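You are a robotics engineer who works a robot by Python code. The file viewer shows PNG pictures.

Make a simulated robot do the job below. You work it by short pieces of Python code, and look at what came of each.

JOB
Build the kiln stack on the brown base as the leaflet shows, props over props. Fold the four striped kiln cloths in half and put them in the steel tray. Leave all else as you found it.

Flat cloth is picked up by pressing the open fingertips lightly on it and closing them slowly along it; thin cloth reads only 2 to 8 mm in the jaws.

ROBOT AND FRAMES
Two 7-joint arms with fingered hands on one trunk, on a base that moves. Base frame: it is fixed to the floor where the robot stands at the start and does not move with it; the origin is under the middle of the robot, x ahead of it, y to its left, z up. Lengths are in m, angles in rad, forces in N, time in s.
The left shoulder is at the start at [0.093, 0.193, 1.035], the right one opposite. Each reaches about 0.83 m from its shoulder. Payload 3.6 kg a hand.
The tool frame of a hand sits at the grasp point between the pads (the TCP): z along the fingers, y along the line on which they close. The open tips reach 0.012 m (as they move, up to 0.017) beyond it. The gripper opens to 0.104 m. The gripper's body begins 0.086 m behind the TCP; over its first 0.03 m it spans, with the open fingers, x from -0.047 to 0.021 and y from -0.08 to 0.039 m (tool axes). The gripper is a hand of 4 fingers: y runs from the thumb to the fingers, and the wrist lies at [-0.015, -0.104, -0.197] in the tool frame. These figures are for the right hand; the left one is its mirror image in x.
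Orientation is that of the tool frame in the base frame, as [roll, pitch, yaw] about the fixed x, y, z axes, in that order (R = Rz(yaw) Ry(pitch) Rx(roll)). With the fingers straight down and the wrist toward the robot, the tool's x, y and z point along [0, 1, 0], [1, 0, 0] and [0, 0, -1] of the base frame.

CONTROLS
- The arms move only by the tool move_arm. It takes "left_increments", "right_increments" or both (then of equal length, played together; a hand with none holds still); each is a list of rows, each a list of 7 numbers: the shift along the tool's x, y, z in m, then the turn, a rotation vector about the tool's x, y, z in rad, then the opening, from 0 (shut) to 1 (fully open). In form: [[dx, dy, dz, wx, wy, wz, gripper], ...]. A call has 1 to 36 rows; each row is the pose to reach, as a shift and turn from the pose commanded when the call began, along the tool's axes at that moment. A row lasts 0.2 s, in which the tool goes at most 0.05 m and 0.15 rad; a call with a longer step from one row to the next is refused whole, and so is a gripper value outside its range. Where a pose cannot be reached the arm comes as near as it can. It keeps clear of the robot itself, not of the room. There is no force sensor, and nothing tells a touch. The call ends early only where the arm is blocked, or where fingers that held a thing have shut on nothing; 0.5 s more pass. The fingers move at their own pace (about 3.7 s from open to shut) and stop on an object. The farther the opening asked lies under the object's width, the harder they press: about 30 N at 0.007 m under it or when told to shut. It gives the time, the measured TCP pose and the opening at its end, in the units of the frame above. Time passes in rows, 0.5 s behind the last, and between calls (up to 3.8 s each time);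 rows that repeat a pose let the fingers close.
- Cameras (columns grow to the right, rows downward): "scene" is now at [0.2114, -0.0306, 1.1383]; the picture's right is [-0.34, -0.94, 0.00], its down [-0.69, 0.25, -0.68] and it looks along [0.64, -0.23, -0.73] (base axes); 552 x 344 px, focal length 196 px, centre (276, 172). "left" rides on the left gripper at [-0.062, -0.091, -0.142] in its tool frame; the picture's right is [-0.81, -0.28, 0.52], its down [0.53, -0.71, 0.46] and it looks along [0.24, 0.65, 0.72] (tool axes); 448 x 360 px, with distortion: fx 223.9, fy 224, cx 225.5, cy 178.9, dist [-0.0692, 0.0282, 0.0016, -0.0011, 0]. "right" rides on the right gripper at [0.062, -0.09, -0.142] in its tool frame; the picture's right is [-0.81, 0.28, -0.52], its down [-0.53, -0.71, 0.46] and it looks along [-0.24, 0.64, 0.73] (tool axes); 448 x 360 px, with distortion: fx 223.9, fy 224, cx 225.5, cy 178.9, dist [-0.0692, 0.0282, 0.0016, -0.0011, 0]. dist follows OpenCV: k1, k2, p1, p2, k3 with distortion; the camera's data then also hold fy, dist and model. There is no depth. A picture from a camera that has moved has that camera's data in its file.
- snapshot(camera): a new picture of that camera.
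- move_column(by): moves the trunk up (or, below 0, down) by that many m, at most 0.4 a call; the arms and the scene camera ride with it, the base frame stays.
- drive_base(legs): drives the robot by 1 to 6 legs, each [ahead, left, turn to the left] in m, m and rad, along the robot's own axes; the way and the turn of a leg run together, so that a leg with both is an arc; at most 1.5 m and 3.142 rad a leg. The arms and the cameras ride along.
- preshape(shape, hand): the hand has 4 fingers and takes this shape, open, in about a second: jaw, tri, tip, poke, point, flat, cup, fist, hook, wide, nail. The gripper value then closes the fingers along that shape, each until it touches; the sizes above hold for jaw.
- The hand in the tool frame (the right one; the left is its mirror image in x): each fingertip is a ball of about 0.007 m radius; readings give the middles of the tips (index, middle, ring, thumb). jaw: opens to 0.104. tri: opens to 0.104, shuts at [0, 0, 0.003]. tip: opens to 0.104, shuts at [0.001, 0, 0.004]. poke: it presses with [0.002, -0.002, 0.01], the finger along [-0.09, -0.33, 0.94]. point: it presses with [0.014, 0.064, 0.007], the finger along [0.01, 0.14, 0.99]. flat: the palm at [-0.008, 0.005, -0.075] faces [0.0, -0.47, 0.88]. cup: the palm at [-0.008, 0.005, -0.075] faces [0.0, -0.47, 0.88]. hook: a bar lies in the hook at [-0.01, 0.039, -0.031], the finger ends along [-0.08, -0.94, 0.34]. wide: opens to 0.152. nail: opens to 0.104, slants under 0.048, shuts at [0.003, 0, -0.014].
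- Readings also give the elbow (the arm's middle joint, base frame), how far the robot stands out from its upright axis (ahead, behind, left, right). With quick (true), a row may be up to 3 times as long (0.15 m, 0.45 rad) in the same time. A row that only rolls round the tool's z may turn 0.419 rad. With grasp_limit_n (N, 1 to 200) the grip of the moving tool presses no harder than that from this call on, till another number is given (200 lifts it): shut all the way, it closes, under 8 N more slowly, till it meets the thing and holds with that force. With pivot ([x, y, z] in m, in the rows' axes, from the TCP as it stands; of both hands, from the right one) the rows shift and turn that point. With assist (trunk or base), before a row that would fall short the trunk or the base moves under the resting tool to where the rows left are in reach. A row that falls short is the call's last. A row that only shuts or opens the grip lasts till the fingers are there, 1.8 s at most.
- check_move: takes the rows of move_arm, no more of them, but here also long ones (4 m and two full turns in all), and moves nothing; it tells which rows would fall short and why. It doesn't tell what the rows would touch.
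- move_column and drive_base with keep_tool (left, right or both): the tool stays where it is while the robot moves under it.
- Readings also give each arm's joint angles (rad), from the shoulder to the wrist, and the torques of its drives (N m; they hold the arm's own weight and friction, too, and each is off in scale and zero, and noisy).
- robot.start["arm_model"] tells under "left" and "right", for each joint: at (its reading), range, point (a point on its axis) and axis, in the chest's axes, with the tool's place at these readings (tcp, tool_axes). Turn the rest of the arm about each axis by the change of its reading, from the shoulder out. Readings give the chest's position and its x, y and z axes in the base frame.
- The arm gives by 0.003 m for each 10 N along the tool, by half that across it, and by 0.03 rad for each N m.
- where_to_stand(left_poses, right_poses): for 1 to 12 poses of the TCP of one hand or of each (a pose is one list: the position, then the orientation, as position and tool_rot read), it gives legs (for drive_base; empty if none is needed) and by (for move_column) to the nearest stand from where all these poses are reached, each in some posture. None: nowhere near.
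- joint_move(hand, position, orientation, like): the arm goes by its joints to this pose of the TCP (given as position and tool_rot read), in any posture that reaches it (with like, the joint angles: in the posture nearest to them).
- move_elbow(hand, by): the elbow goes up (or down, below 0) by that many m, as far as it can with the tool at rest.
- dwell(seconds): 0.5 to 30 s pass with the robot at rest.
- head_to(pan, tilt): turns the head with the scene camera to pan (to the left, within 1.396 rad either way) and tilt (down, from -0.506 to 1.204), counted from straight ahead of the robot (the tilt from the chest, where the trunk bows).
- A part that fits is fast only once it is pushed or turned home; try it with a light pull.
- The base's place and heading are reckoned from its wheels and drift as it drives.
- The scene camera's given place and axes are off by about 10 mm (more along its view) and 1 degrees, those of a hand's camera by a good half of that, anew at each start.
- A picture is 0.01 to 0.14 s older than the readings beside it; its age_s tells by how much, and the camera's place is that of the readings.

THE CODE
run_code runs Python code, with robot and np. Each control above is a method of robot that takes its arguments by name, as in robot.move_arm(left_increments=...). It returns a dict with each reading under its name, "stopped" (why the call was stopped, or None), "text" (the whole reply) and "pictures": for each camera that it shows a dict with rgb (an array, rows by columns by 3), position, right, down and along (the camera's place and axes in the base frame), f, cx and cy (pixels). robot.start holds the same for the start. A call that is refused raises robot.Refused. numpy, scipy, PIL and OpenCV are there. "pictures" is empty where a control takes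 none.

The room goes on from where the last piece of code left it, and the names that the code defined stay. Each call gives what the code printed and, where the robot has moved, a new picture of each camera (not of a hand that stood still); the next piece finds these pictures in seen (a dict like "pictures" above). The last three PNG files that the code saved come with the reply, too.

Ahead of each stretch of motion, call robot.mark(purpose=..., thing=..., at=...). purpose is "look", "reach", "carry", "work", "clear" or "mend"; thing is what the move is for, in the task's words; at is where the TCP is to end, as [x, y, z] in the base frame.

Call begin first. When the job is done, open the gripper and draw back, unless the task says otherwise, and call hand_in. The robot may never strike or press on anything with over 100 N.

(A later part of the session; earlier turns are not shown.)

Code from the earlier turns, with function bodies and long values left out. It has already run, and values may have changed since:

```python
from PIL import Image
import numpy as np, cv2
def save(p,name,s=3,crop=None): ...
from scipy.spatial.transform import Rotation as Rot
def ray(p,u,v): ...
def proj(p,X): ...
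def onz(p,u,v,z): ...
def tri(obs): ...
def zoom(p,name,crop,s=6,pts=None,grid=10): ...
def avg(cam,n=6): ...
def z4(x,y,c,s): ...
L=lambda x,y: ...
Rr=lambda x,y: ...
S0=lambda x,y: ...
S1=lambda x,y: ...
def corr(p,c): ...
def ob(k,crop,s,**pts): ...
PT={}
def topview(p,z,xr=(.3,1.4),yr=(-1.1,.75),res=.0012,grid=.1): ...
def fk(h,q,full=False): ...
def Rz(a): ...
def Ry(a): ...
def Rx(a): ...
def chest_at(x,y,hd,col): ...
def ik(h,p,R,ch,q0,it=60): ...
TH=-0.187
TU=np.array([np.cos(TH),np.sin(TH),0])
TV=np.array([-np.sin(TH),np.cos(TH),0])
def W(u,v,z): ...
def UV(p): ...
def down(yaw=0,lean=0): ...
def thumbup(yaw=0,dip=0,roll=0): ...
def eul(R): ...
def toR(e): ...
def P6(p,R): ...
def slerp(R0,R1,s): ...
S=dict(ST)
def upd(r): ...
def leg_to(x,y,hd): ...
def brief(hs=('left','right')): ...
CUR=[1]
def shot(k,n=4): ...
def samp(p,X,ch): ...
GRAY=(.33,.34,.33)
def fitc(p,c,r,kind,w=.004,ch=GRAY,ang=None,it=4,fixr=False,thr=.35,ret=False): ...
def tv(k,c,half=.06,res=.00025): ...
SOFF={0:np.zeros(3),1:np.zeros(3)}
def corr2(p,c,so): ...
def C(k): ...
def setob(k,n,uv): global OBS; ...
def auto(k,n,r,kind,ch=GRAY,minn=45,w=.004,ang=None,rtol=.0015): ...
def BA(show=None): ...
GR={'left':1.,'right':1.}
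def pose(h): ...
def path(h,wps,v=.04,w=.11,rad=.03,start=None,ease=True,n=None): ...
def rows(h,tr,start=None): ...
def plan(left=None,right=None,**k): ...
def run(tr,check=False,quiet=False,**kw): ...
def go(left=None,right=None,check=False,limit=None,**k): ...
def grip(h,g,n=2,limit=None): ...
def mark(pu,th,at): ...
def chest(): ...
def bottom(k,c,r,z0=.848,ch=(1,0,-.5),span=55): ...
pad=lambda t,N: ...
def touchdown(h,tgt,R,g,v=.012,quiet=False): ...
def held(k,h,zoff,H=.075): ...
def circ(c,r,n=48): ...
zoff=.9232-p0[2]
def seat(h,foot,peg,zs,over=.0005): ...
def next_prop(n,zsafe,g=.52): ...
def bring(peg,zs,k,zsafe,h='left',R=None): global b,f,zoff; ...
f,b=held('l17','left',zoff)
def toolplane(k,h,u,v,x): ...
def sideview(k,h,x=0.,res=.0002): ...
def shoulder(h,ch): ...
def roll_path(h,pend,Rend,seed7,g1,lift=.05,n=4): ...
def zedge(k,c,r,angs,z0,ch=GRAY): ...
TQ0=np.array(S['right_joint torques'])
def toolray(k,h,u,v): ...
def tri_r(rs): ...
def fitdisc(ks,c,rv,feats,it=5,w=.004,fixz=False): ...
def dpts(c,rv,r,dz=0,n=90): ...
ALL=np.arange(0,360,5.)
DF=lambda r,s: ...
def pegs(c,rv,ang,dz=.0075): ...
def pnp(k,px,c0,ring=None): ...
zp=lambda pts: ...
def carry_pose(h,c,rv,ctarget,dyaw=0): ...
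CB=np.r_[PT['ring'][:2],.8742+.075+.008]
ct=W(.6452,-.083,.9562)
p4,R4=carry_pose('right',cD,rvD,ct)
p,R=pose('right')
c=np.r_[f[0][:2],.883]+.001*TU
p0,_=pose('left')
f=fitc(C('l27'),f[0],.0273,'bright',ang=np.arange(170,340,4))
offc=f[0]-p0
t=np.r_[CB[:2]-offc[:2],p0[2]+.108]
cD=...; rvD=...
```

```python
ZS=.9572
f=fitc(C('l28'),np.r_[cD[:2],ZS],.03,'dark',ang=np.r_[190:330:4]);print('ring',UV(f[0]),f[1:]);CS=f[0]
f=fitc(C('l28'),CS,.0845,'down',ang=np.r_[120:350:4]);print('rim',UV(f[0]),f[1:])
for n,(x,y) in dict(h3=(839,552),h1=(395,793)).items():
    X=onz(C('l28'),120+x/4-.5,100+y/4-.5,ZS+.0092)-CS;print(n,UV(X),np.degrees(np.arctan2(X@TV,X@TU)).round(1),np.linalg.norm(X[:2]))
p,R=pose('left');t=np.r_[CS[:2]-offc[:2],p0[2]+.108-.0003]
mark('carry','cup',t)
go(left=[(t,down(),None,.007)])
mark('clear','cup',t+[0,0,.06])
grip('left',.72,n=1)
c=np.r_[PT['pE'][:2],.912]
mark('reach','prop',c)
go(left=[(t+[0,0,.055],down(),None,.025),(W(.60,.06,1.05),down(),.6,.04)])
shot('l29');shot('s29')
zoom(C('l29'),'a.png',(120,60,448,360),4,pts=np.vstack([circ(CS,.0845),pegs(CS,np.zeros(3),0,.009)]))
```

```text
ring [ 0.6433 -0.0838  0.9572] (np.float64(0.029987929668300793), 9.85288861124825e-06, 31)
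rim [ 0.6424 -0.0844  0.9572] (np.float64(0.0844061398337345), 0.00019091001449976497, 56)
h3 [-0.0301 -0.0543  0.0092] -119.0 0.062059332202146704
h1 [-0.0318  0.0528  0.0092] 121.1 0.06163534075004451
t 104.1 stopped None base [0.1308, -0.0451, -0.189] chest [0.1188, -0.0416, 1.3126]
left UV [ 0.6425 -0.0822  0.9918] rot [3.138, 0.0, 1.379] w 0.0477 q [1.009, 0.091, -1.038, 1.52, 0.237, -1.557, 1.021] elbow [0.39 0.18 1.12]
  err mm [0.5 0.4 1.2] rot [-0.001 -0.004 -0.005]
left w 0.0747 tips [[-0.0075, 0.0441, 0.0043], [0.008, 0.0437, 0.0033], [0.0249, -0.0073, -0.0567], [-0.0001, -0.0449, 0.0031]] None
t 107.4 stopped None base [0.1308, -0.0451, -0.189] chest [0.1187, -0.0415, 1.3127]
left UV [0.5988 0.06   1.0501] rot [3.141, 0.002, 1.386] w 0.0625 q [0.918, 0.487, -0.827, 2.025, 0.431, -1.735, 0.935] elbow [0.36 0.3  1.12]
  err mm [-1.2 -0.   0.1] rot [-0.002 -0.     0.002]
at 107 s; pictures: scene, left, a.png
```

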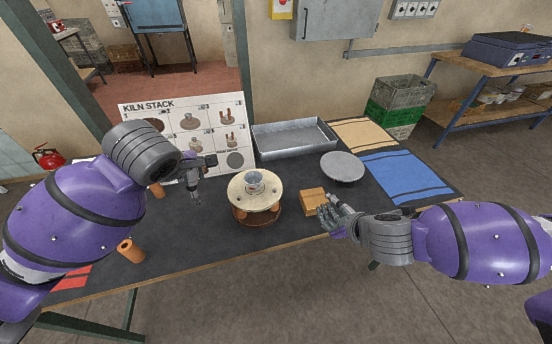

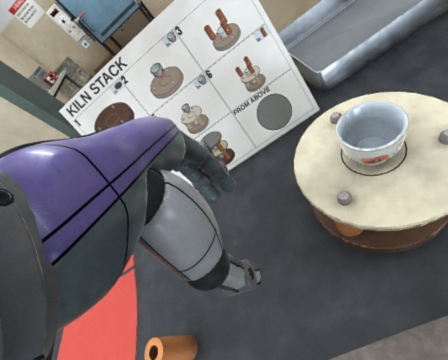

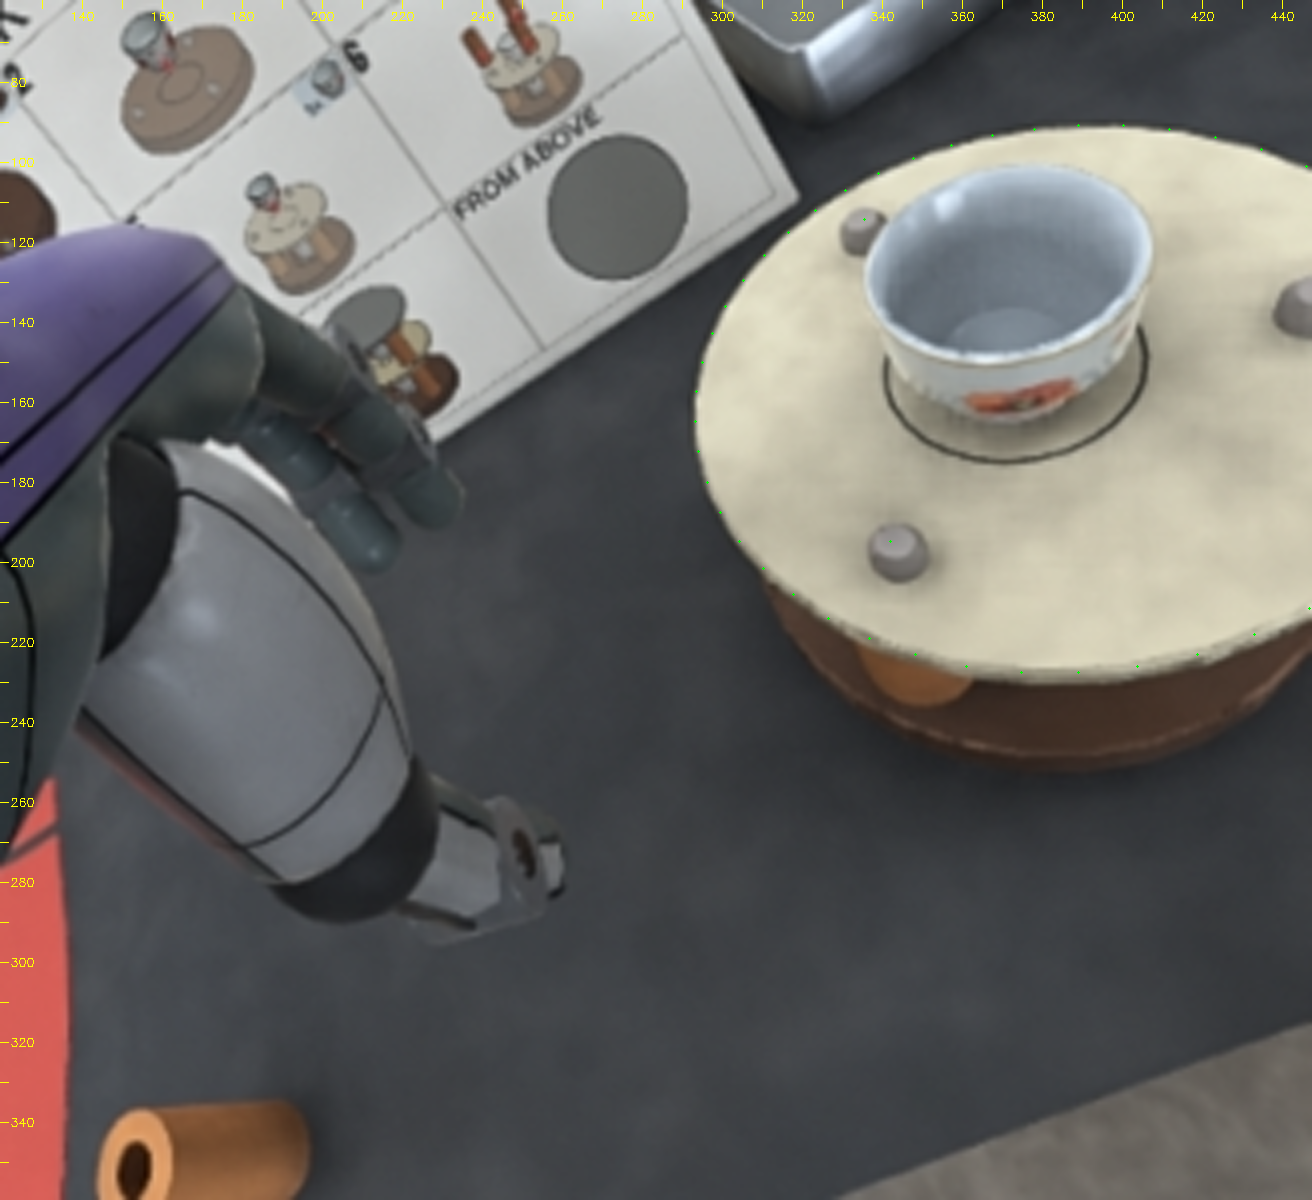

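```python
HP=dict(zip(('h1','h2','h3'),pegs(CS,np.zeros(3),.017,.009)))
def reach_prop(n,via):
    c=np.r_[PT[n][:2],.912];mark('reach','prop',c)
    go(left=via+[(c+[0,0,.045],down(),.54,.04),(c,down(),.48,.015)])
    assert np.linalg.norm(pose('left')[0]-c)<.004
def bring2(peg,k,zsafe):
    global zoff,f,b
    grip('left',.1,n=1,limit=12)
    p0,_=pose('left');zoff=.924-p0[2];t=np.r_[peg[:2],ZS+.075-zoff]
    mark('carry','prop',t);d=t-p0;d[2]=0;d/=np.linalg.norm(d)
    go(left=[(p0+[0,0,.05],down(),None,.03),(np.r_[(t-.2*d)[:2],zsafe],down(),None,.042),(np.r_[t[:2],zsafe],down(),None,.035),(t+[0,0,.016],down(),None,.016)])
    shot(k);f,b=held(k,'left',zoff);print('top',UV(f[0]),f[1:],'foot',UV(b[0]),b[1:4],'peg',UV(peg))
    zoom(C(k),'a.png',(150,130,448,360),4,pts=np.vstack([circ(b[0],.017),circ(f[0],.008),circ(CS,.0845),circ(CS,.03)]+[circ(x,.004,16) for x in HP.values()]))
reach_prop('pE',[])
bring2(HP['h3'],'l30',1.08)
shot('r30');zoom(C('r30'),'b.png',(190,230,380,360),6,pts=np.vstack([circ(b[0],.017),circ(HP['h3'],.004)]))
```

```text
t 110.0 stopped None base [0.1308, -0.0451, -0.189] chest [0.1186, -0.0415, 1.3128]
left UV [0.5648 0.2754 0.9113] rot [-3.14, 0.0, 1.388] w 0.0496 q [0.393, 1.045, -0.616, 1.922, 0.553, -0.976, 0.771] elbow [0.21 0.44 1.15]
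  err mm [-0.2 -0.3 -0.7] rot [0.    0.002 0.004]
left w 0.0281 tips [[-0.0088, 0.0202, 0.0036], [0.0083, 0.0204, 0.0032], [0.0249, -0.0068, -0.06], [0.0001, -0.0219, 0.0027]] None
t 115.2 stopped None base [0.1308, -0.0451, -0.189] chest [0.1182, -0.0415, 1.3132]
left UV [ 0.612  -0.1377  1.036 ] rot [-3.142, 0.0, 1.379] w 0.0278 q [1.201, 0.007, -1.222, 1.524, 0.4, -1.663, 1.23] elbow [0.42 0.15 1.17]
  err mm [-1.2  0.3  0.5] rot [-0.    -0.    -0.005]
top [ 0.6126 -0.1382  1.0487] (0.0081, 0.00015103419956842556, 61) foot [ 0.6124 -0.1372  0.9737] (0.017, 0.00019827141642249704, 36) peg [ 0.6132 -0.138   0.9662]
at 115 s; pictures: scene, left, a.png, b.png
```

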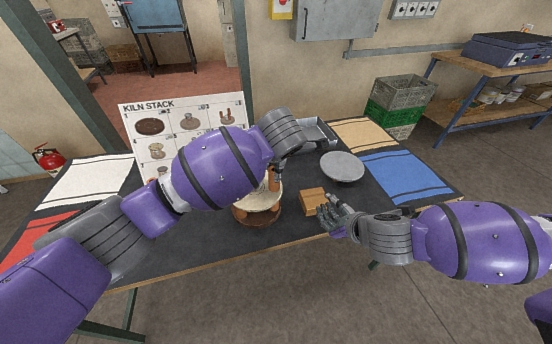

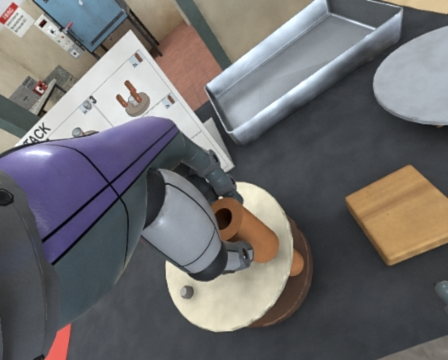

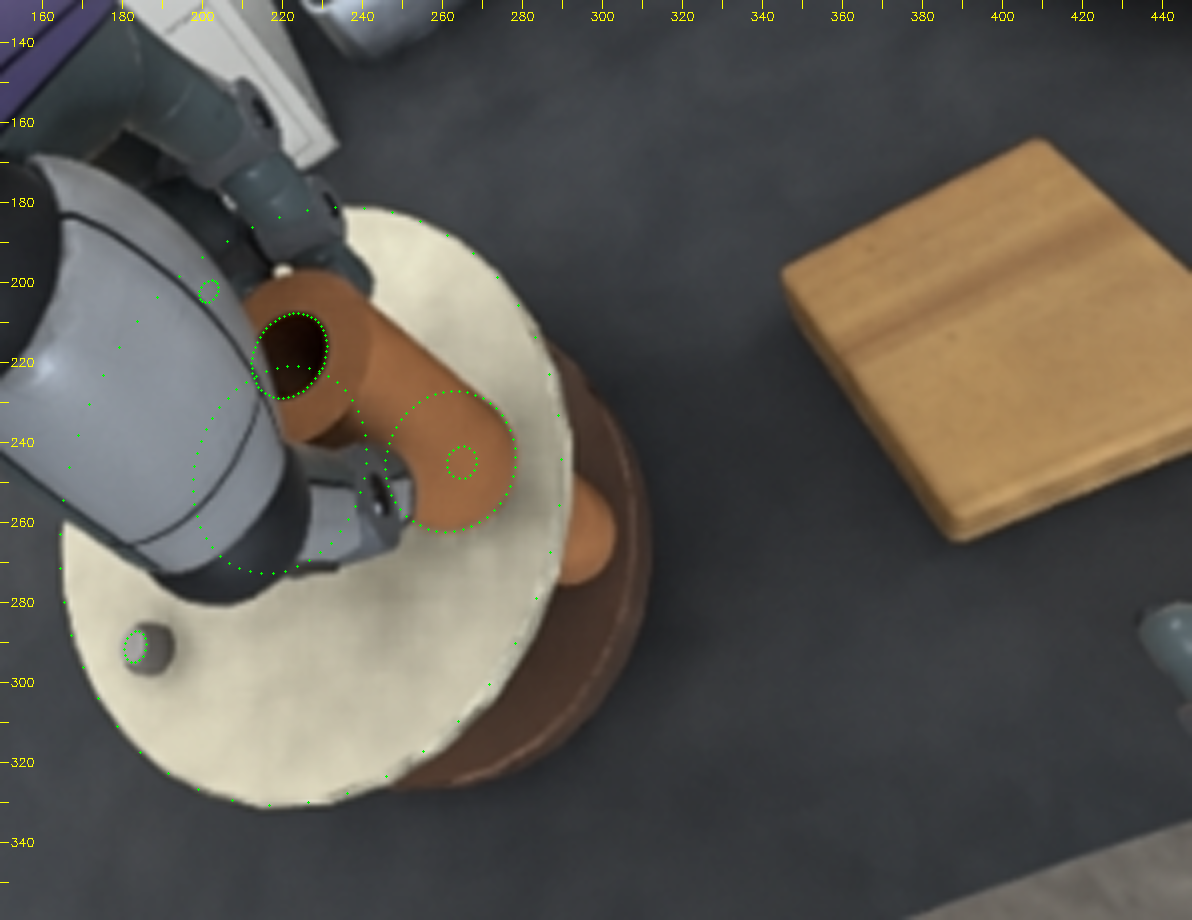

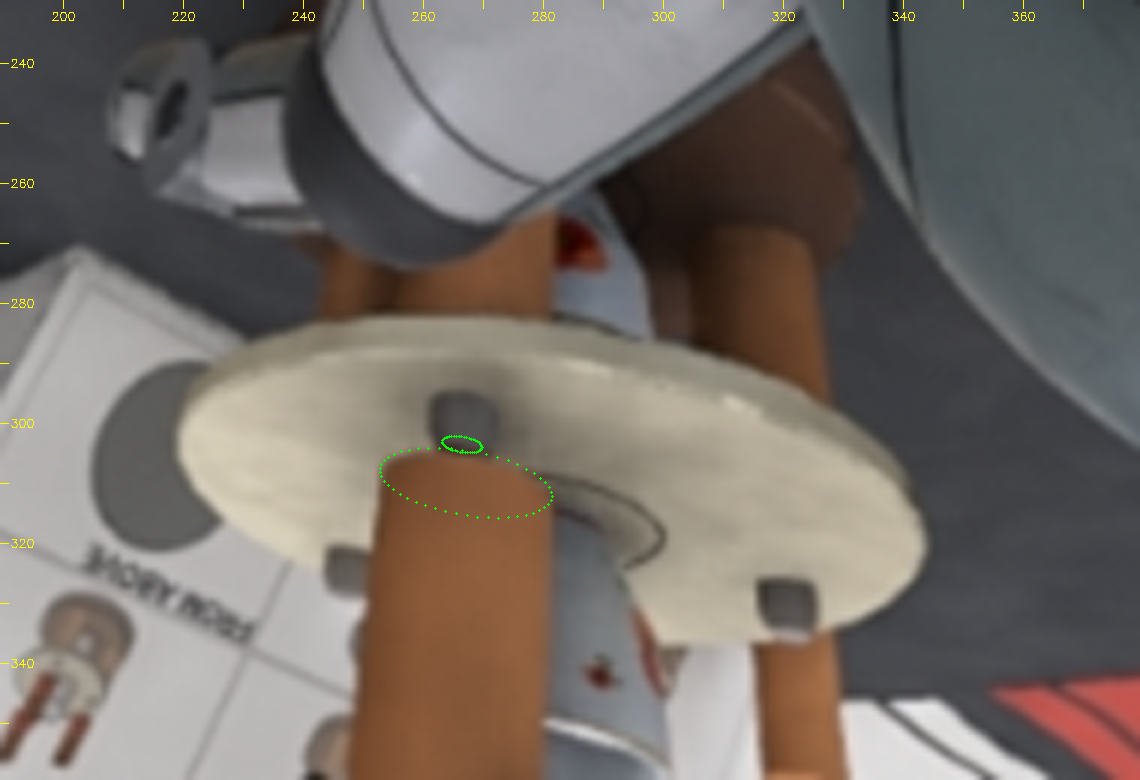

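```python
seat('left',b[0],HP['h3'],ZS)
shot('l31');f,b=held('l31','left',zoff);print(UV(f[0]),UV(b[0]))
assert abs(pose('left')[0][2]-(ZS+.075-zoff))<.0025 and np.linalg.norm(f[0][:2]-HP['h3'][:2])<.0035
p,R=pose('left');mark('clear','prop',p+[0,0,.05]);grip('left',.52,n=1)
reach_prop('pD',[(p+[0,0,.052],down(),None,.025),(W(.68,.05,1.06),down(),None,.042)])
bring2(HP['h1'],'l32',1.05)
shot('r32');zoom(C('r32'),'b.png',(190,230,380,360),6,pts=np.vstack([circ(b[0],.017),circ(HP['h1'],.004),circ(HP['h3']-[0,0,.009],.017)]))
```

```text
t 116.4 stopped None base [0.1308, -0.0451, -0.189] chest [0.1182, -0.0414, 1.3132]
left UV [ 0.6132 -0.1387  1.02  ] rot [3.14, 0.0, 1.379] w 0.0278 q [1.176, 0.007, -1.236, 1.501, 0.375, -1.628, 1.234] elbow [0.42 0.15 1.16]
  err mm [ 0.5 -0.2  1. ] rot [-0.    -0.001 -0.   ]
[ 0.6139 -0.139   1.0327] [ 0.6139 -0.1382  0.9577]
left w 0.0525 tips [[-0.0092, 0.0325, 0.0033], [0.0078, 0.0345, 0.004], [0.0248, -0.0075, -0.0555], [0.0004, -0.0356, 0.0028]] None
t 121.8 stopped None base [0.1308, -0.0451, -0.189] chest [0.1184, -0.0415, 1.313]
left UV [0.7903 0.2477 0.9119] rot [3.142, 0.002, 1.388] w 0.0492 q [1.152, 0.438, -0.949, 0.7, 0.846, -0.773, 0.229] elbow [0.4  0.28 1.17]
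  err mm [-1.   0.4 -0.1] rot [-0.002  0.001  0.004]
left w 0.0255 tips [[-0.0094, 0.0198, 0.0043], [0.0081, 0.0184, 0.0035], [0.0256, -0.007, -0.0604], [0.0004, -0.0205, 0.0033]] None
t 126.3 stopped None base [0.1308, -0.0451, -0.189] chest [0.1185, -0.0415, 1.313]
left UV [ 0.6106 -0.0304  1.0355] rot [-3.14, -0.004, 1.381] w 0.0255 q [1.148, 0.328, -1.161, 1.817, 0.469, -1.663, 1.18] elbow [0.41 0.25 1.16]
  err mm [-0.7  0.2 -0.6] rot [ 0.004  0.001 -0.003]
top [ 0.6109 -0.0318  1.0476] (0.0081, 0.0001459258427157278, 60) foot [ 0.6105 -0.0315  0.9726] (0.017, 0.00019873909572629654, 36) peg [ 0.6113 -0.0306  0.9662]
at 126 s; pictures: scene, left, a.png, b.png
```

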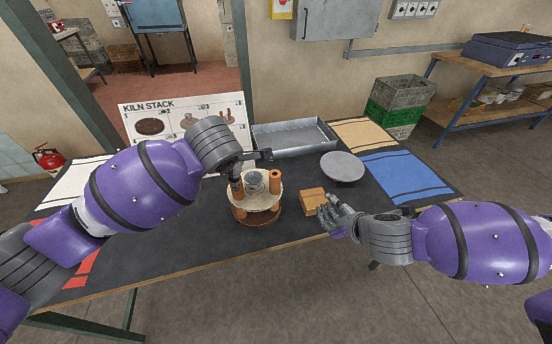

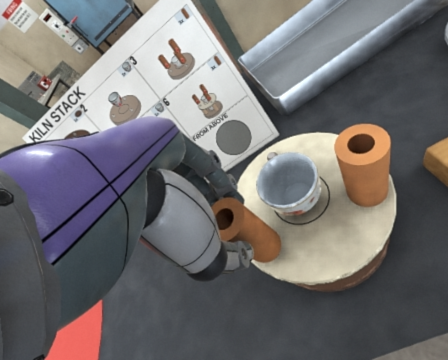

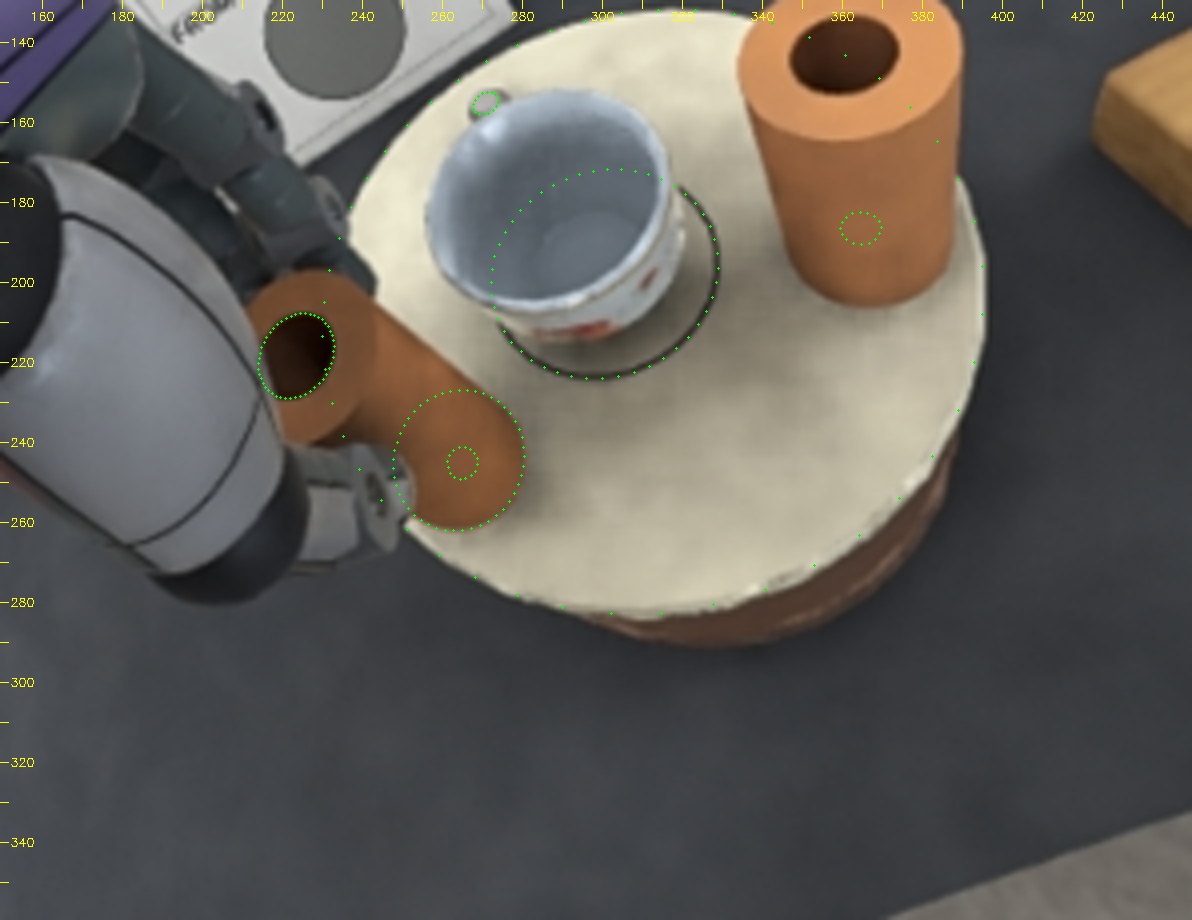

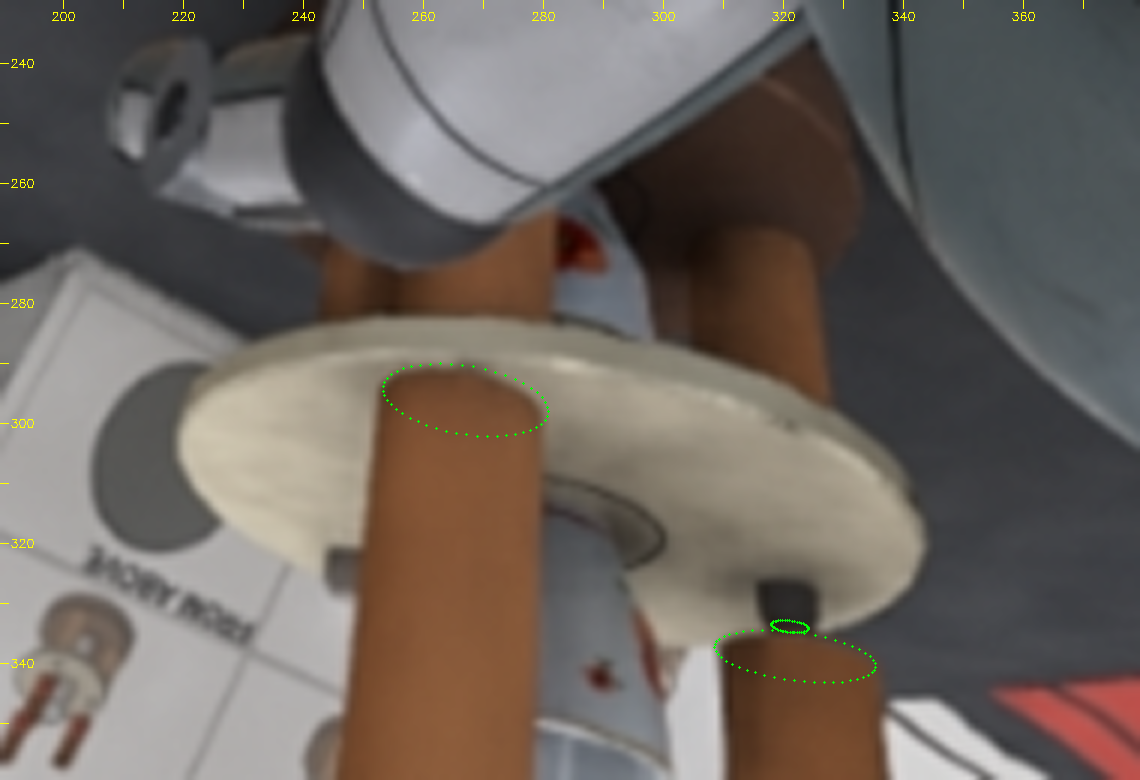

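```python
seat('left',b[0],HP['h1'],ZS)
shot('l33');f,b=held('l33','left',zoff);print(UV(f[0]),UV(b[0]))
assert abs(pose('left')[0][2]-(ZS+.075-zoff))<.0025 and np.linalg.norm(f[0][:2]-HP['h1'][:2])<.0035
def RB(a,l,z):
    x,y,h=S['robot x, y, heading'];return np.array([x,y,0])+Rz(h)@[a,l,z]
p,R=pose('left');pl=RB(.40,.20,1.09);pr=RB(.38,-.24,1.09)
mark('clear','prop',pl);grip('left',.52,n=1)
trL=path('left',[(p+[0,0,.06],down(),None,.025),(pl,down(),.56,.03)])
trR=path('right',roll_path('right',pr,down(),.8,.4,lift=.0)+[(pr,down(),.4)],w=.135)
N=max(len(trR),len(trL));TR={'left':pad(trL,N),'right':pad(trR,N)}
run(TR,check=True)
```

```text
t 127.5 stopped None base [0.1308, -0.0451, -0.189] chest [0.1183, -0.0415, 1.313]
left UV [ 0.6113 -0.0294  1.0207] rot [3.142, -0.002, 1.381] w 0.0252 q [1.122, 0.333, -1.173, 1.803, 0.445, -1.63, 1.182] elbow [0.41 0.25 1.15]
  err mm [-0.1  0.2  1.1] rot [-0.002 -0.001 -0.   ]
[ 0.6111 -0.0311  1.0328] [ 0.6117 -0.0306  0.9578]
left w 0.054 tips [[-0.0079, 0.0342, 0.005], [0.0075, 0.0346, 0.0037], [0.0252, -0.0068, -0.0559], [-0.0005, -0.0358, 0.0029]] None
[ 0.688  1.267 -1.319  2.299  0.026 -0.953 -1.728] [ 1.08  1.3  -0.98  2.38  0.89 -1.34  1.06] 3.2788460480492636e-05
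[ 0.5283 -0.3066  0.9994] 0.282
[ 0.5162 -0.3139  1.0212] 0.272
[ 0.5091 -0.2935  1.0486] 0.271
right hand would fall short: row 25, 26 (row 25: joint 4 at its end (1 is at the shoulder); short by 0.006 m and 4.66 rad; another posture of the arm reaches the last pose; with assist the robot looks for a place from which the rows are in reach)
left fingertips at the last pose, as now bent (base frame): [[0.593, 0.062, 1.086], [0.596, 0.078, 1.086], [0.559, 0.102, 1.146], [0.526, 0.083, 1.086]]
right fingertips at the last pose, as now bent (base frame): [[0.478, -0.349, 1.086], [0.475, -0.366, 1.087], [0.472, -0.382, 1.089], [0.44, -0.348, 1.087]]
at 129 s; pictures: scene, left
```

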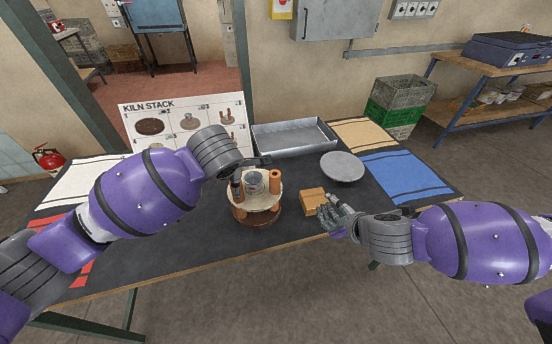

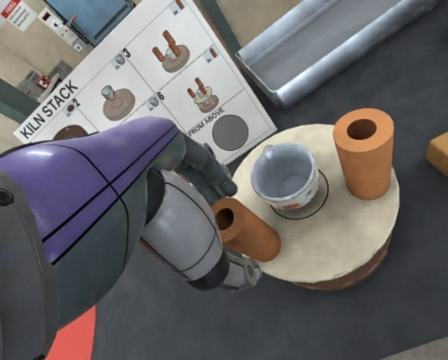

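```python
def rows(h,tr,start=None):
    p0,R0=start or pose(h);out=[];prev=np.zeros(3)
    for p,R,g in tr:
        rv=Rot.from_matrix(R0.T@R).as_rotvec();a=np.linalg.norm(rv)
        if a>2:
            alt=rv*(a-2*np.pi)/a
            if np.linalg.norm(alt-prev)<np.linalg.norm(rv-prev): rv=alt
        prev=rv
        out.append([float(x) for x in np.r_[R0.T@(p-p0),rv,np.clip(g,0,1)]])
    return out
pr=RB(.22,-.46,1.07);Rp=down(-.35)
trR=path('right',roll_path('right',pr,Rp,.8,.4,lift=.0)+[(pr,Rp,.4)],w=.135)
N=max(len(trR),len(trL));TR={'left':pad(trL,N),'right':pad(trR,N)}
print(N);run(TR,check=True)
```

```text
[ 0.688  1.267 -1.319  2.299  0.026 -0.953 -1.728] [ 0.62  2.31 -1.25  2.39  0.49 -0.32  1.57] 3.9923880495695415e-05
[ 0.4785 -0.3546  0.9846] 0.27
[ 0.4183 -0.4146  1.0006] 0.254
[ 0.3725 -0.4499  1.0272] 0.256
28
every row is in reach
left fingertips at the last pose, as now bent (base frame): [[0.593, 0.062, 1.086], [0.596, 0.078, 1.086], [0.559, 0.102, 1.146], [0.526, 0.083, 1.086]]
right fingertips at the last pose, as now bent (base frame): [[0.28, -0.542, 1.067], [0.271, -0.557, 1.068], [0.263, -0.571, 1.07], [0.244, -0.528, 1.068]]
at 129 s; pictures: scene
```

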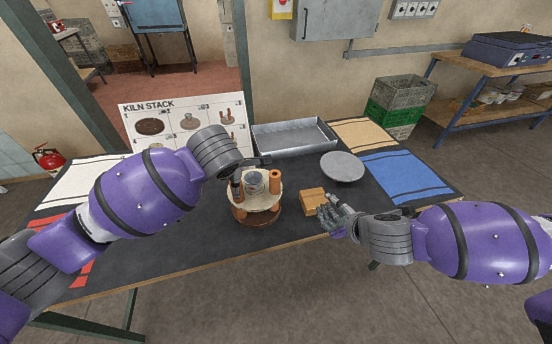

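```python
pr=RB(.26,-.35,1.04);Rp=down(.7)
trR=path('right',roll_path('right',pr,Rp,.2,.4,lift=.0)+[(pr,Rp,.4)],w=.135)
N=max(len(trR),len(trL));TR={'left':pad(trL,N),'right':pad(trR,N)}
a={h+'_increments':rows(h,t) for h,t in TR.items()};tx=robot.check_move(**a)['text'];print(tx)
assert 'every row is in reach' in tx
run(TR)
shot('s34');shot('l34')
zoom(C('s34'),'a.png',(0,0,552,344),3,grid=20)
Image.fromarray(topview(C('s34'),.85)).save('b.png')
for n,x in HP.items():
    f=fitc(C('l34'),np.r_[x[:2],ZS+.075],.008,'up',ch=(1,0,0))
    if f: print(n,UV(f[0]),f[1:])
```

```text
[ 0.688  1.267 -1.319  2.299  0.026 -0.953 -1.728] [ 0.84  1.97 -1.22  2.26  1.98 -0.45 -0.7 ] 1.5518264121190643e-05
[ 0.4708 -0.326   0.9522] 0.286
[ 0.4153 -0.3561  0.9598] 0.283
[ 0.3861 -0.3644  0.9902] 0.291
every row is in reach
left fingertips at the last pose, as now bent (base frame): [[0.593, 0.062, 1.086], [0.596, 0.078, 1.086], [0.559, 0.102, 1.146], [0.526, 0.083, 1.086]]
right fingertips at the last pose, as now bent (base frame): [[0.334, -0.424, 1.036], [0.342, -0.438, 1.037], [0.35, -0.452, 1.039], [0.304, -0.447, 1.038]]
t 134.0 stopped None base [0.1308, -0.0451, -0.189] chest [0.1187, -0.0416, 1.3128]
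left UV [0.5375 0.1789 1.0898] rot [3.142, -0.002, 1.381] w 0.0581 q [0.97, 1.049, -0.819, 2.337, 0.801, -1.559, 1.044] elbow [0.29 0.43 1.21]
right UV [ 0.397  -0.3704  1.0408] rot [-3.14, -0.007, 2.082] w 0.04 q [0.892, 1.957, -1.246, 2.258, 1.965, -0.478, -0.681] elbow [ 0.08 -0.51  1.38]
  err mm [ 0.2 -0.3 -0.2] rot [ 0.002  0.    -0.003]
  err mm [0.8 0.2 0.8] rot [ 0.005  0.005 -0.002]
h1 [ 0.6116 -0.0313  1.0322] (np.float64(0.008175751987343908), 3.6906348012188256e-05, 72)
h2 [ 0.7492 -0.084   1.0322] (np.float64(0.046309286807928576), 0.0013091639017563314, 10)
at 134 s; pictures: scene, right, left, a.png, b.png
```

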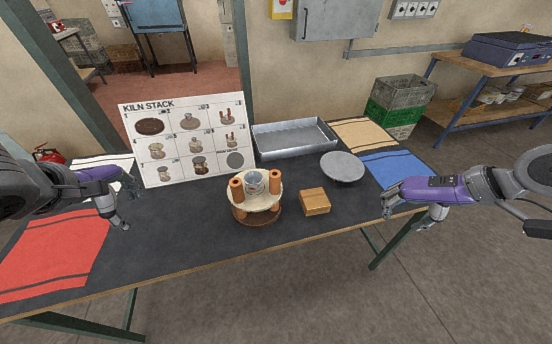

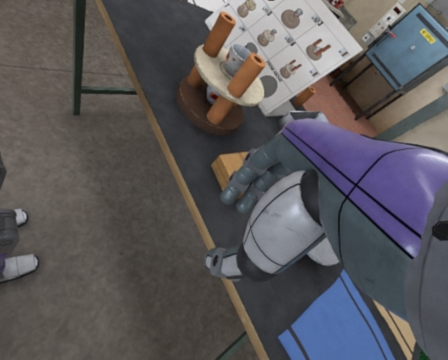

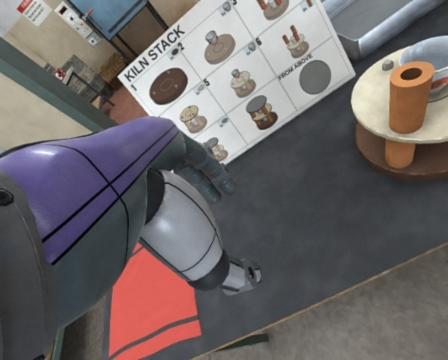

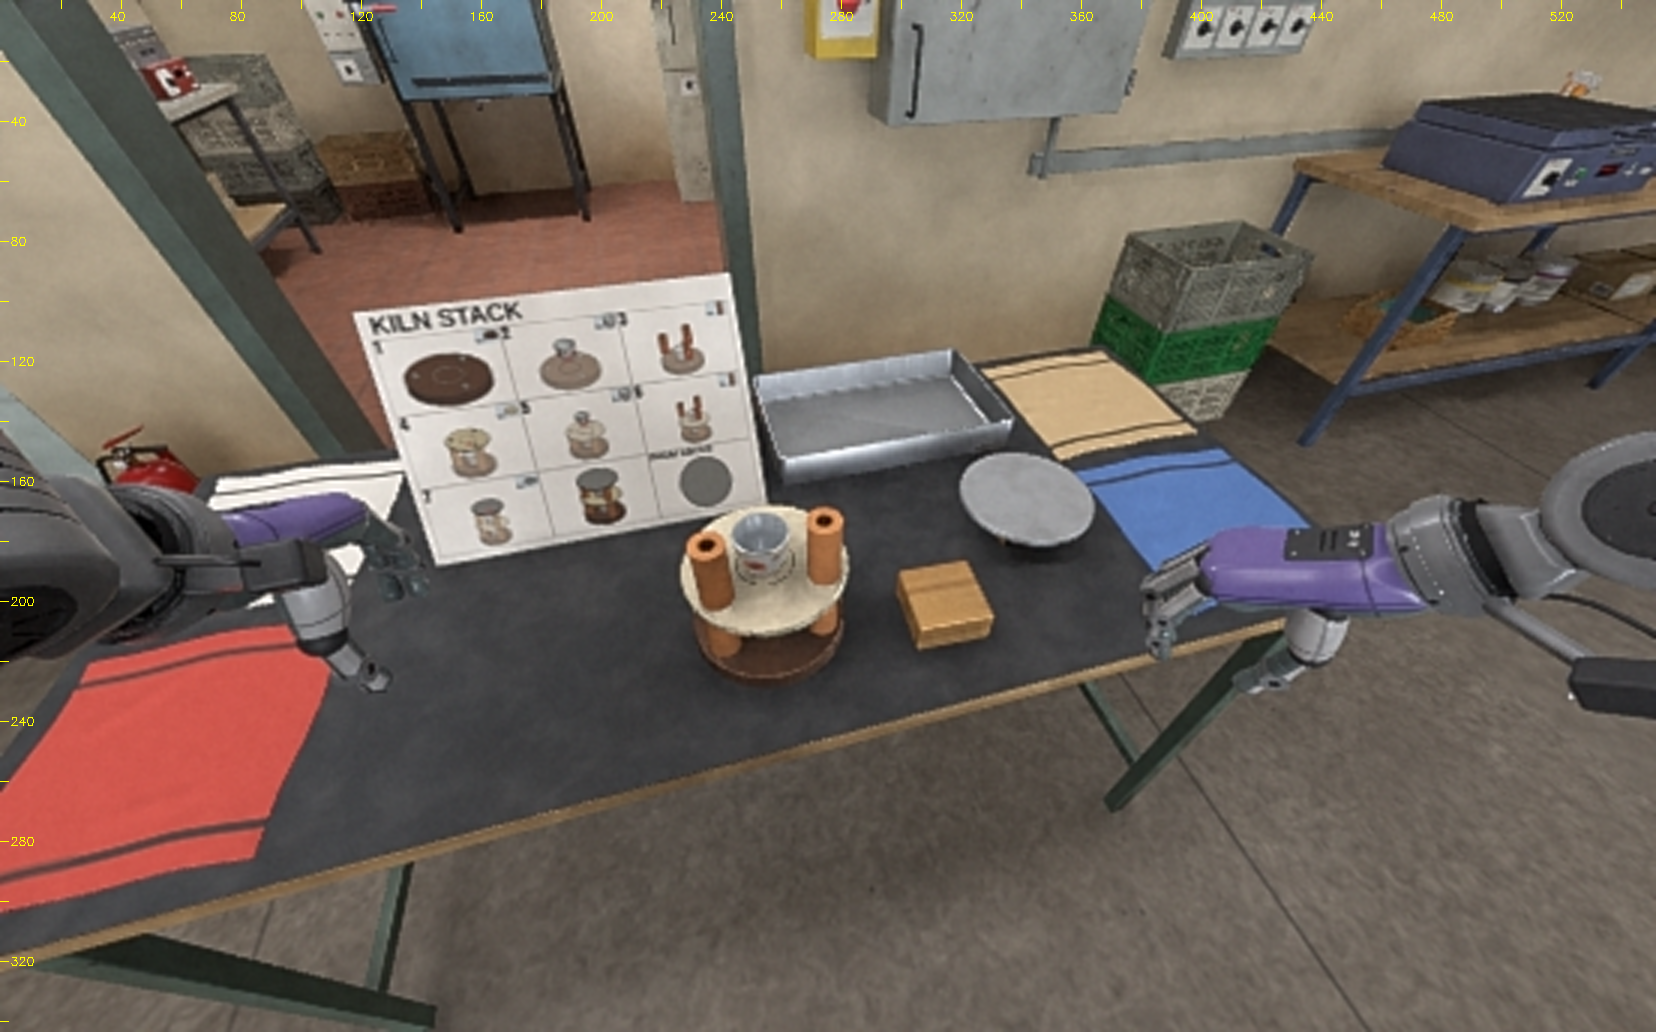

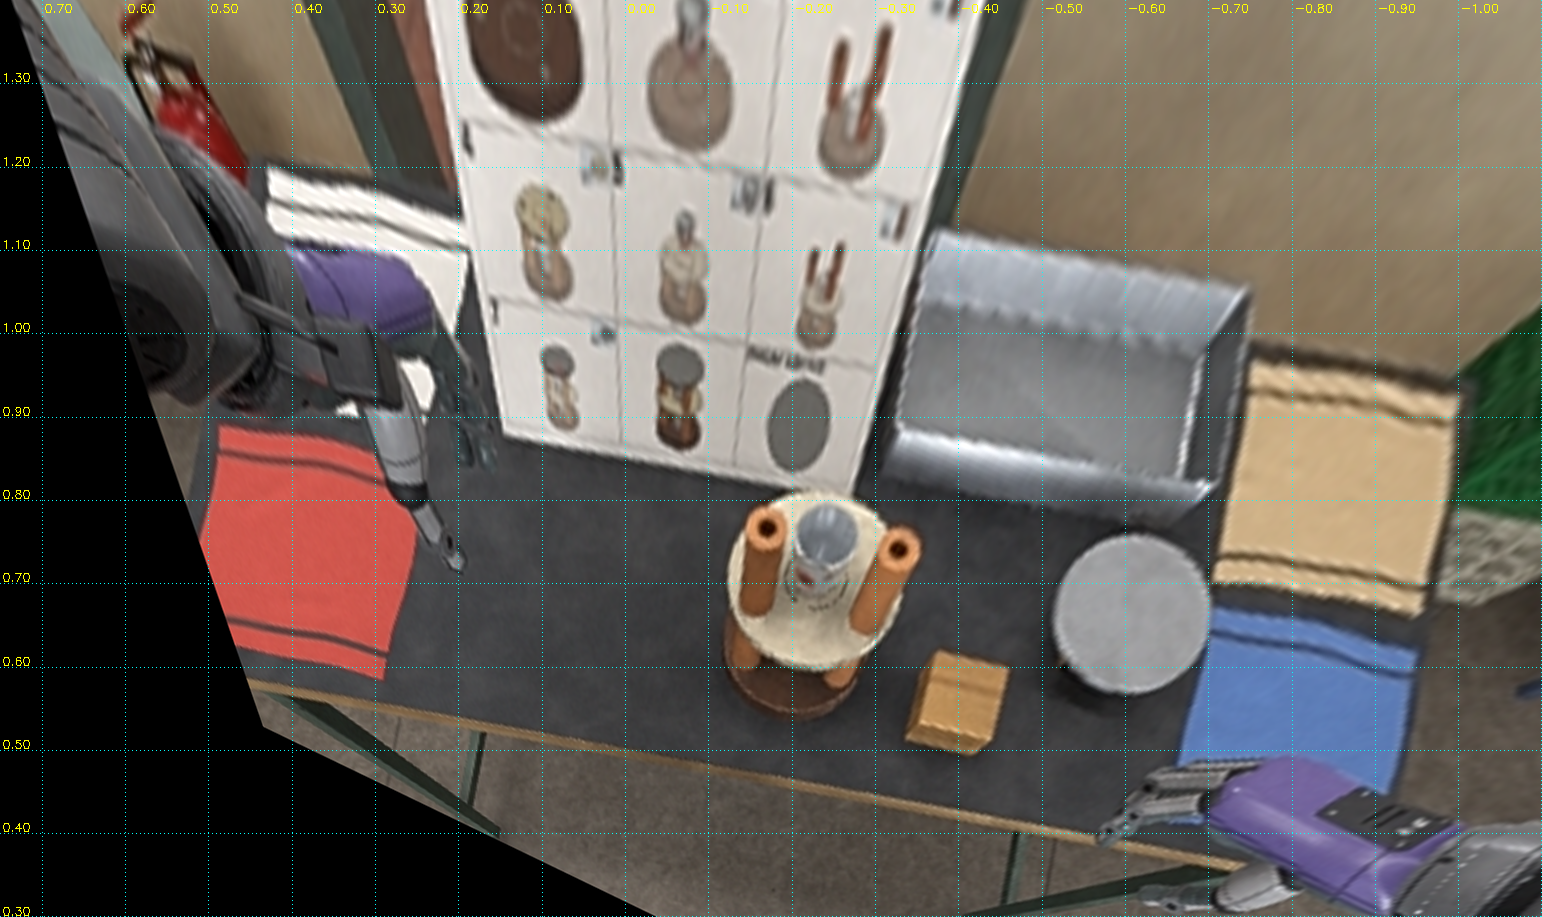

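```python
LM={n:UV(x) for n,x in PT.items()};LM.update({'u'+n:UV(x) for n,x in HP.items()});LM['CS']=UV(CS)
x,y,h=S['robot x, y, heading'];print(UV(np.array([x,y,0])),h-TH)
b=W(.08,-.68,0)
mark('reach','sixth prop behind the leaflet',PT['pF'])
r=upd(robot.drive_base(legs=[leg_to(b[0],b[1],TH),[0,-.72*np.pi/2,np.pi/2]]))
brief();print(S['stands out']);x,y,h=S['robot x, y, heading'];print(UV(np.array([x,y,0])),h-TH)
CUR[0]=2;SOFF[2]=np.zeros(3)
shot('s35');shot('r35');shot('l35')
zoom(C('s35'),'a.png',(0,0,552,344),3,grid=20,pts=[PT['pF'],PT['ltr'],PT['lbr'],PT['ltl'],HP['h1']+[0,0,.066],HP['h3']+[0,0,.066],PT['grey']])
```

```text
[ 0.1369 -0.02    0.    ] -0.0020000000000000018
t 149.8 stopped None base [0.503, -1.5122, 1.358] chest [0.5007, -1.5263, 1.3128]
left UV [ 0.5845 -0.9902  1.09  ] rot [-3.142, -0.002, 2.936] w 0.0581 q [0.97, 1.049, -0.819, 2.337, 0.801, -1.559, 1.044] elbow [ 0.33 -1.23  1.21]
right UV [ 1.1316 -1.1396  1.0405] rot [-3.14, -0.007, -2.646] w 0.04 q [0.892, 1.957, -1.246, 2.257, 1.965, -0.478, -0.682] elbow [ 1.27 -1.45  1.38]
[0.47, 0.26, 0.52, 0.56]
[ 0.7754 -1.3923  0.    ] 1.5450000000000002
at 150 s; pictures: scene, right, left, a.png
```

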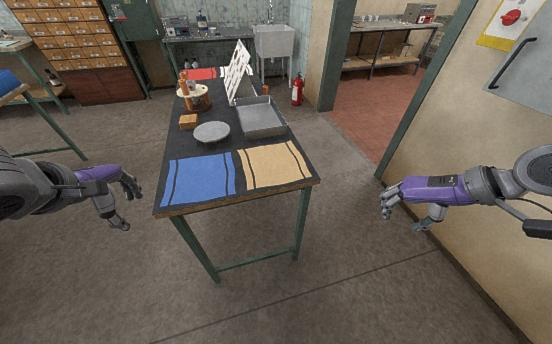

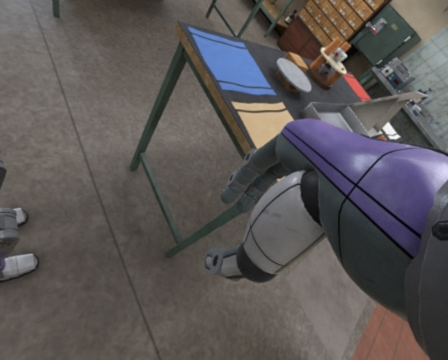

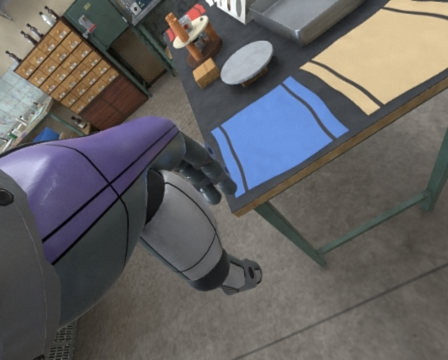

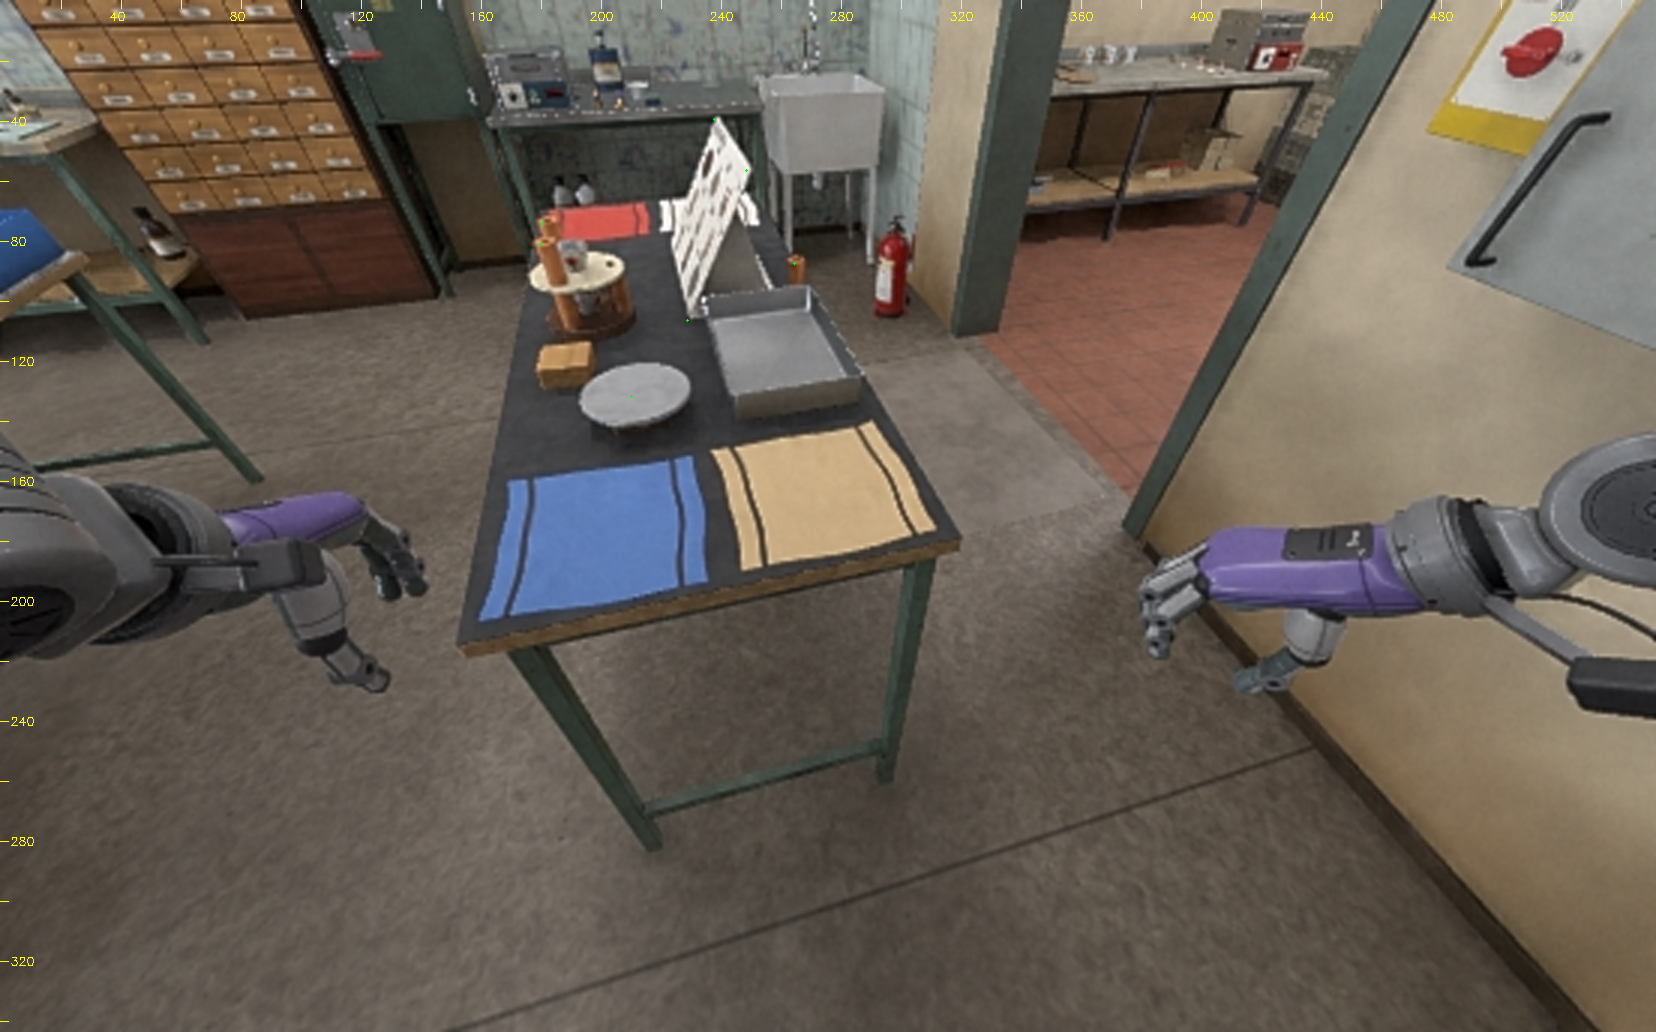

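```python
s=C('s35')
for n,x,y in[('wall',1150,560),('wall',1560,1015),('post',1128,530),('post L',955,336),('ext',890,316),('leg',655,850),('leg2',886,782)]: print(n,UV(onz(s,x/3-.5,y/3-.5,0)))
for n,x,y in[('corner fr',459,644),('corner br',960,537)]: print(n,UV(onz(s,x/3-.5,y/3-.5,.849)))
print('cabinet',UV(tri([(s,1450/3,268/3),(C('s26'),890/3,124/3)])[0]))
```

```text
wall [ 2.1266 -0.3874  0.    ]
wall [ 2.1385 -1.5458  0.    ]
post [ 2.1414 -0.254   0.    ]
post L [2.1434 1.1257 0.    ]
ext [1.9076 1.4131 0.    ]
leg [ 0.5493 -0.8042  0.    ]
leg2 [ 1.0821 -0.8064 -0.    ]
corner fr [ 0.5052 -0.8191  0.849 ]
corner br [ 1.1168 -0.8221  0.849 ]
cabinet [ 1.9688 -0.6784  1.0522]
at 150 s; pictures: none, as the robot has not moved
```

```python
def legs_to(pts):
    keep=list(S['robot x, y, heading']);out=[]
    for u,v,hd in pts:
        b=W(u,v,0);h0=S['robot x, y, heading'][2];hd=h0+(TH+hd-h0+np.pi)%(2*np.pi)-np.pi
        out.append(leg_to(b[0],b[1],hd));S['robot x, y, heading']=[b[0],b[1],hd]
    S['robot x, y, heading']=keep;return out
lg=legs_to([(1.50,-.68,np.pi),(1.45,-.20,np.pi)]);print(np.round(lg,3))
r=upd(robot.drive_base(legs=lg));brief()
x,y,h=S['robot x, y, heading'];print(UV(np.array([x,y,0])),h-TH)
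upd(robot.head_to(pan=0.1,tilt=0.85))
CUR[0]=3;SOFF[3]=np.zeros(3)
shot('s36');shot('r36');shot('l36')
zoom(C('s36'),'a.png',(0,0,552,344),3,grid=20,pts=[PT['pF'],PT['ltr'],PT['lbr'],PT['ltl'],HP['h1']+[0,0,.066],HP['h3']+[0,0,.066],PT['grey']])
zoom(C('l36'),'b.png',(0,0,448,360),3,grid=20,pts=[PT['pF'],PT['ltr'],PT['lbr'],PT['ltl'],HP['h1']+[0,0,.066],HP['h3']+[0,0,.066],PT['grey']])
```

```text
[[ 0.005 -1.133  1.597]
 [ 0.05  -0.48   0.   ]]
t 164.4 stopped None base [1.3703, -0.4674, 2.96] chest [1.3826, -0.471, 1.3128]
left UV [ 1.0348 -0.4076  1.0899] rot [3.14, -0.002, -1.751] w 0.0581 q [0.972, 1.049, -0.819, 2.337, 0.801, -1.559, 1.044] elbow [ 1.28 -0.66  1.21]
right UV [1.1697 0.1432 1.0409] rot [-3.138, -0.005, -1.047] w 0.04 q [0.892, 1.957, -1.246, 2.257, 1.965, -0.478, -0.682] elbow [1.48 0.29 1.38]
[ 1.4333 -0.2045  0.    ] 3.147
at 166 s; pictures: scene, right, left, a.png, b.png
```

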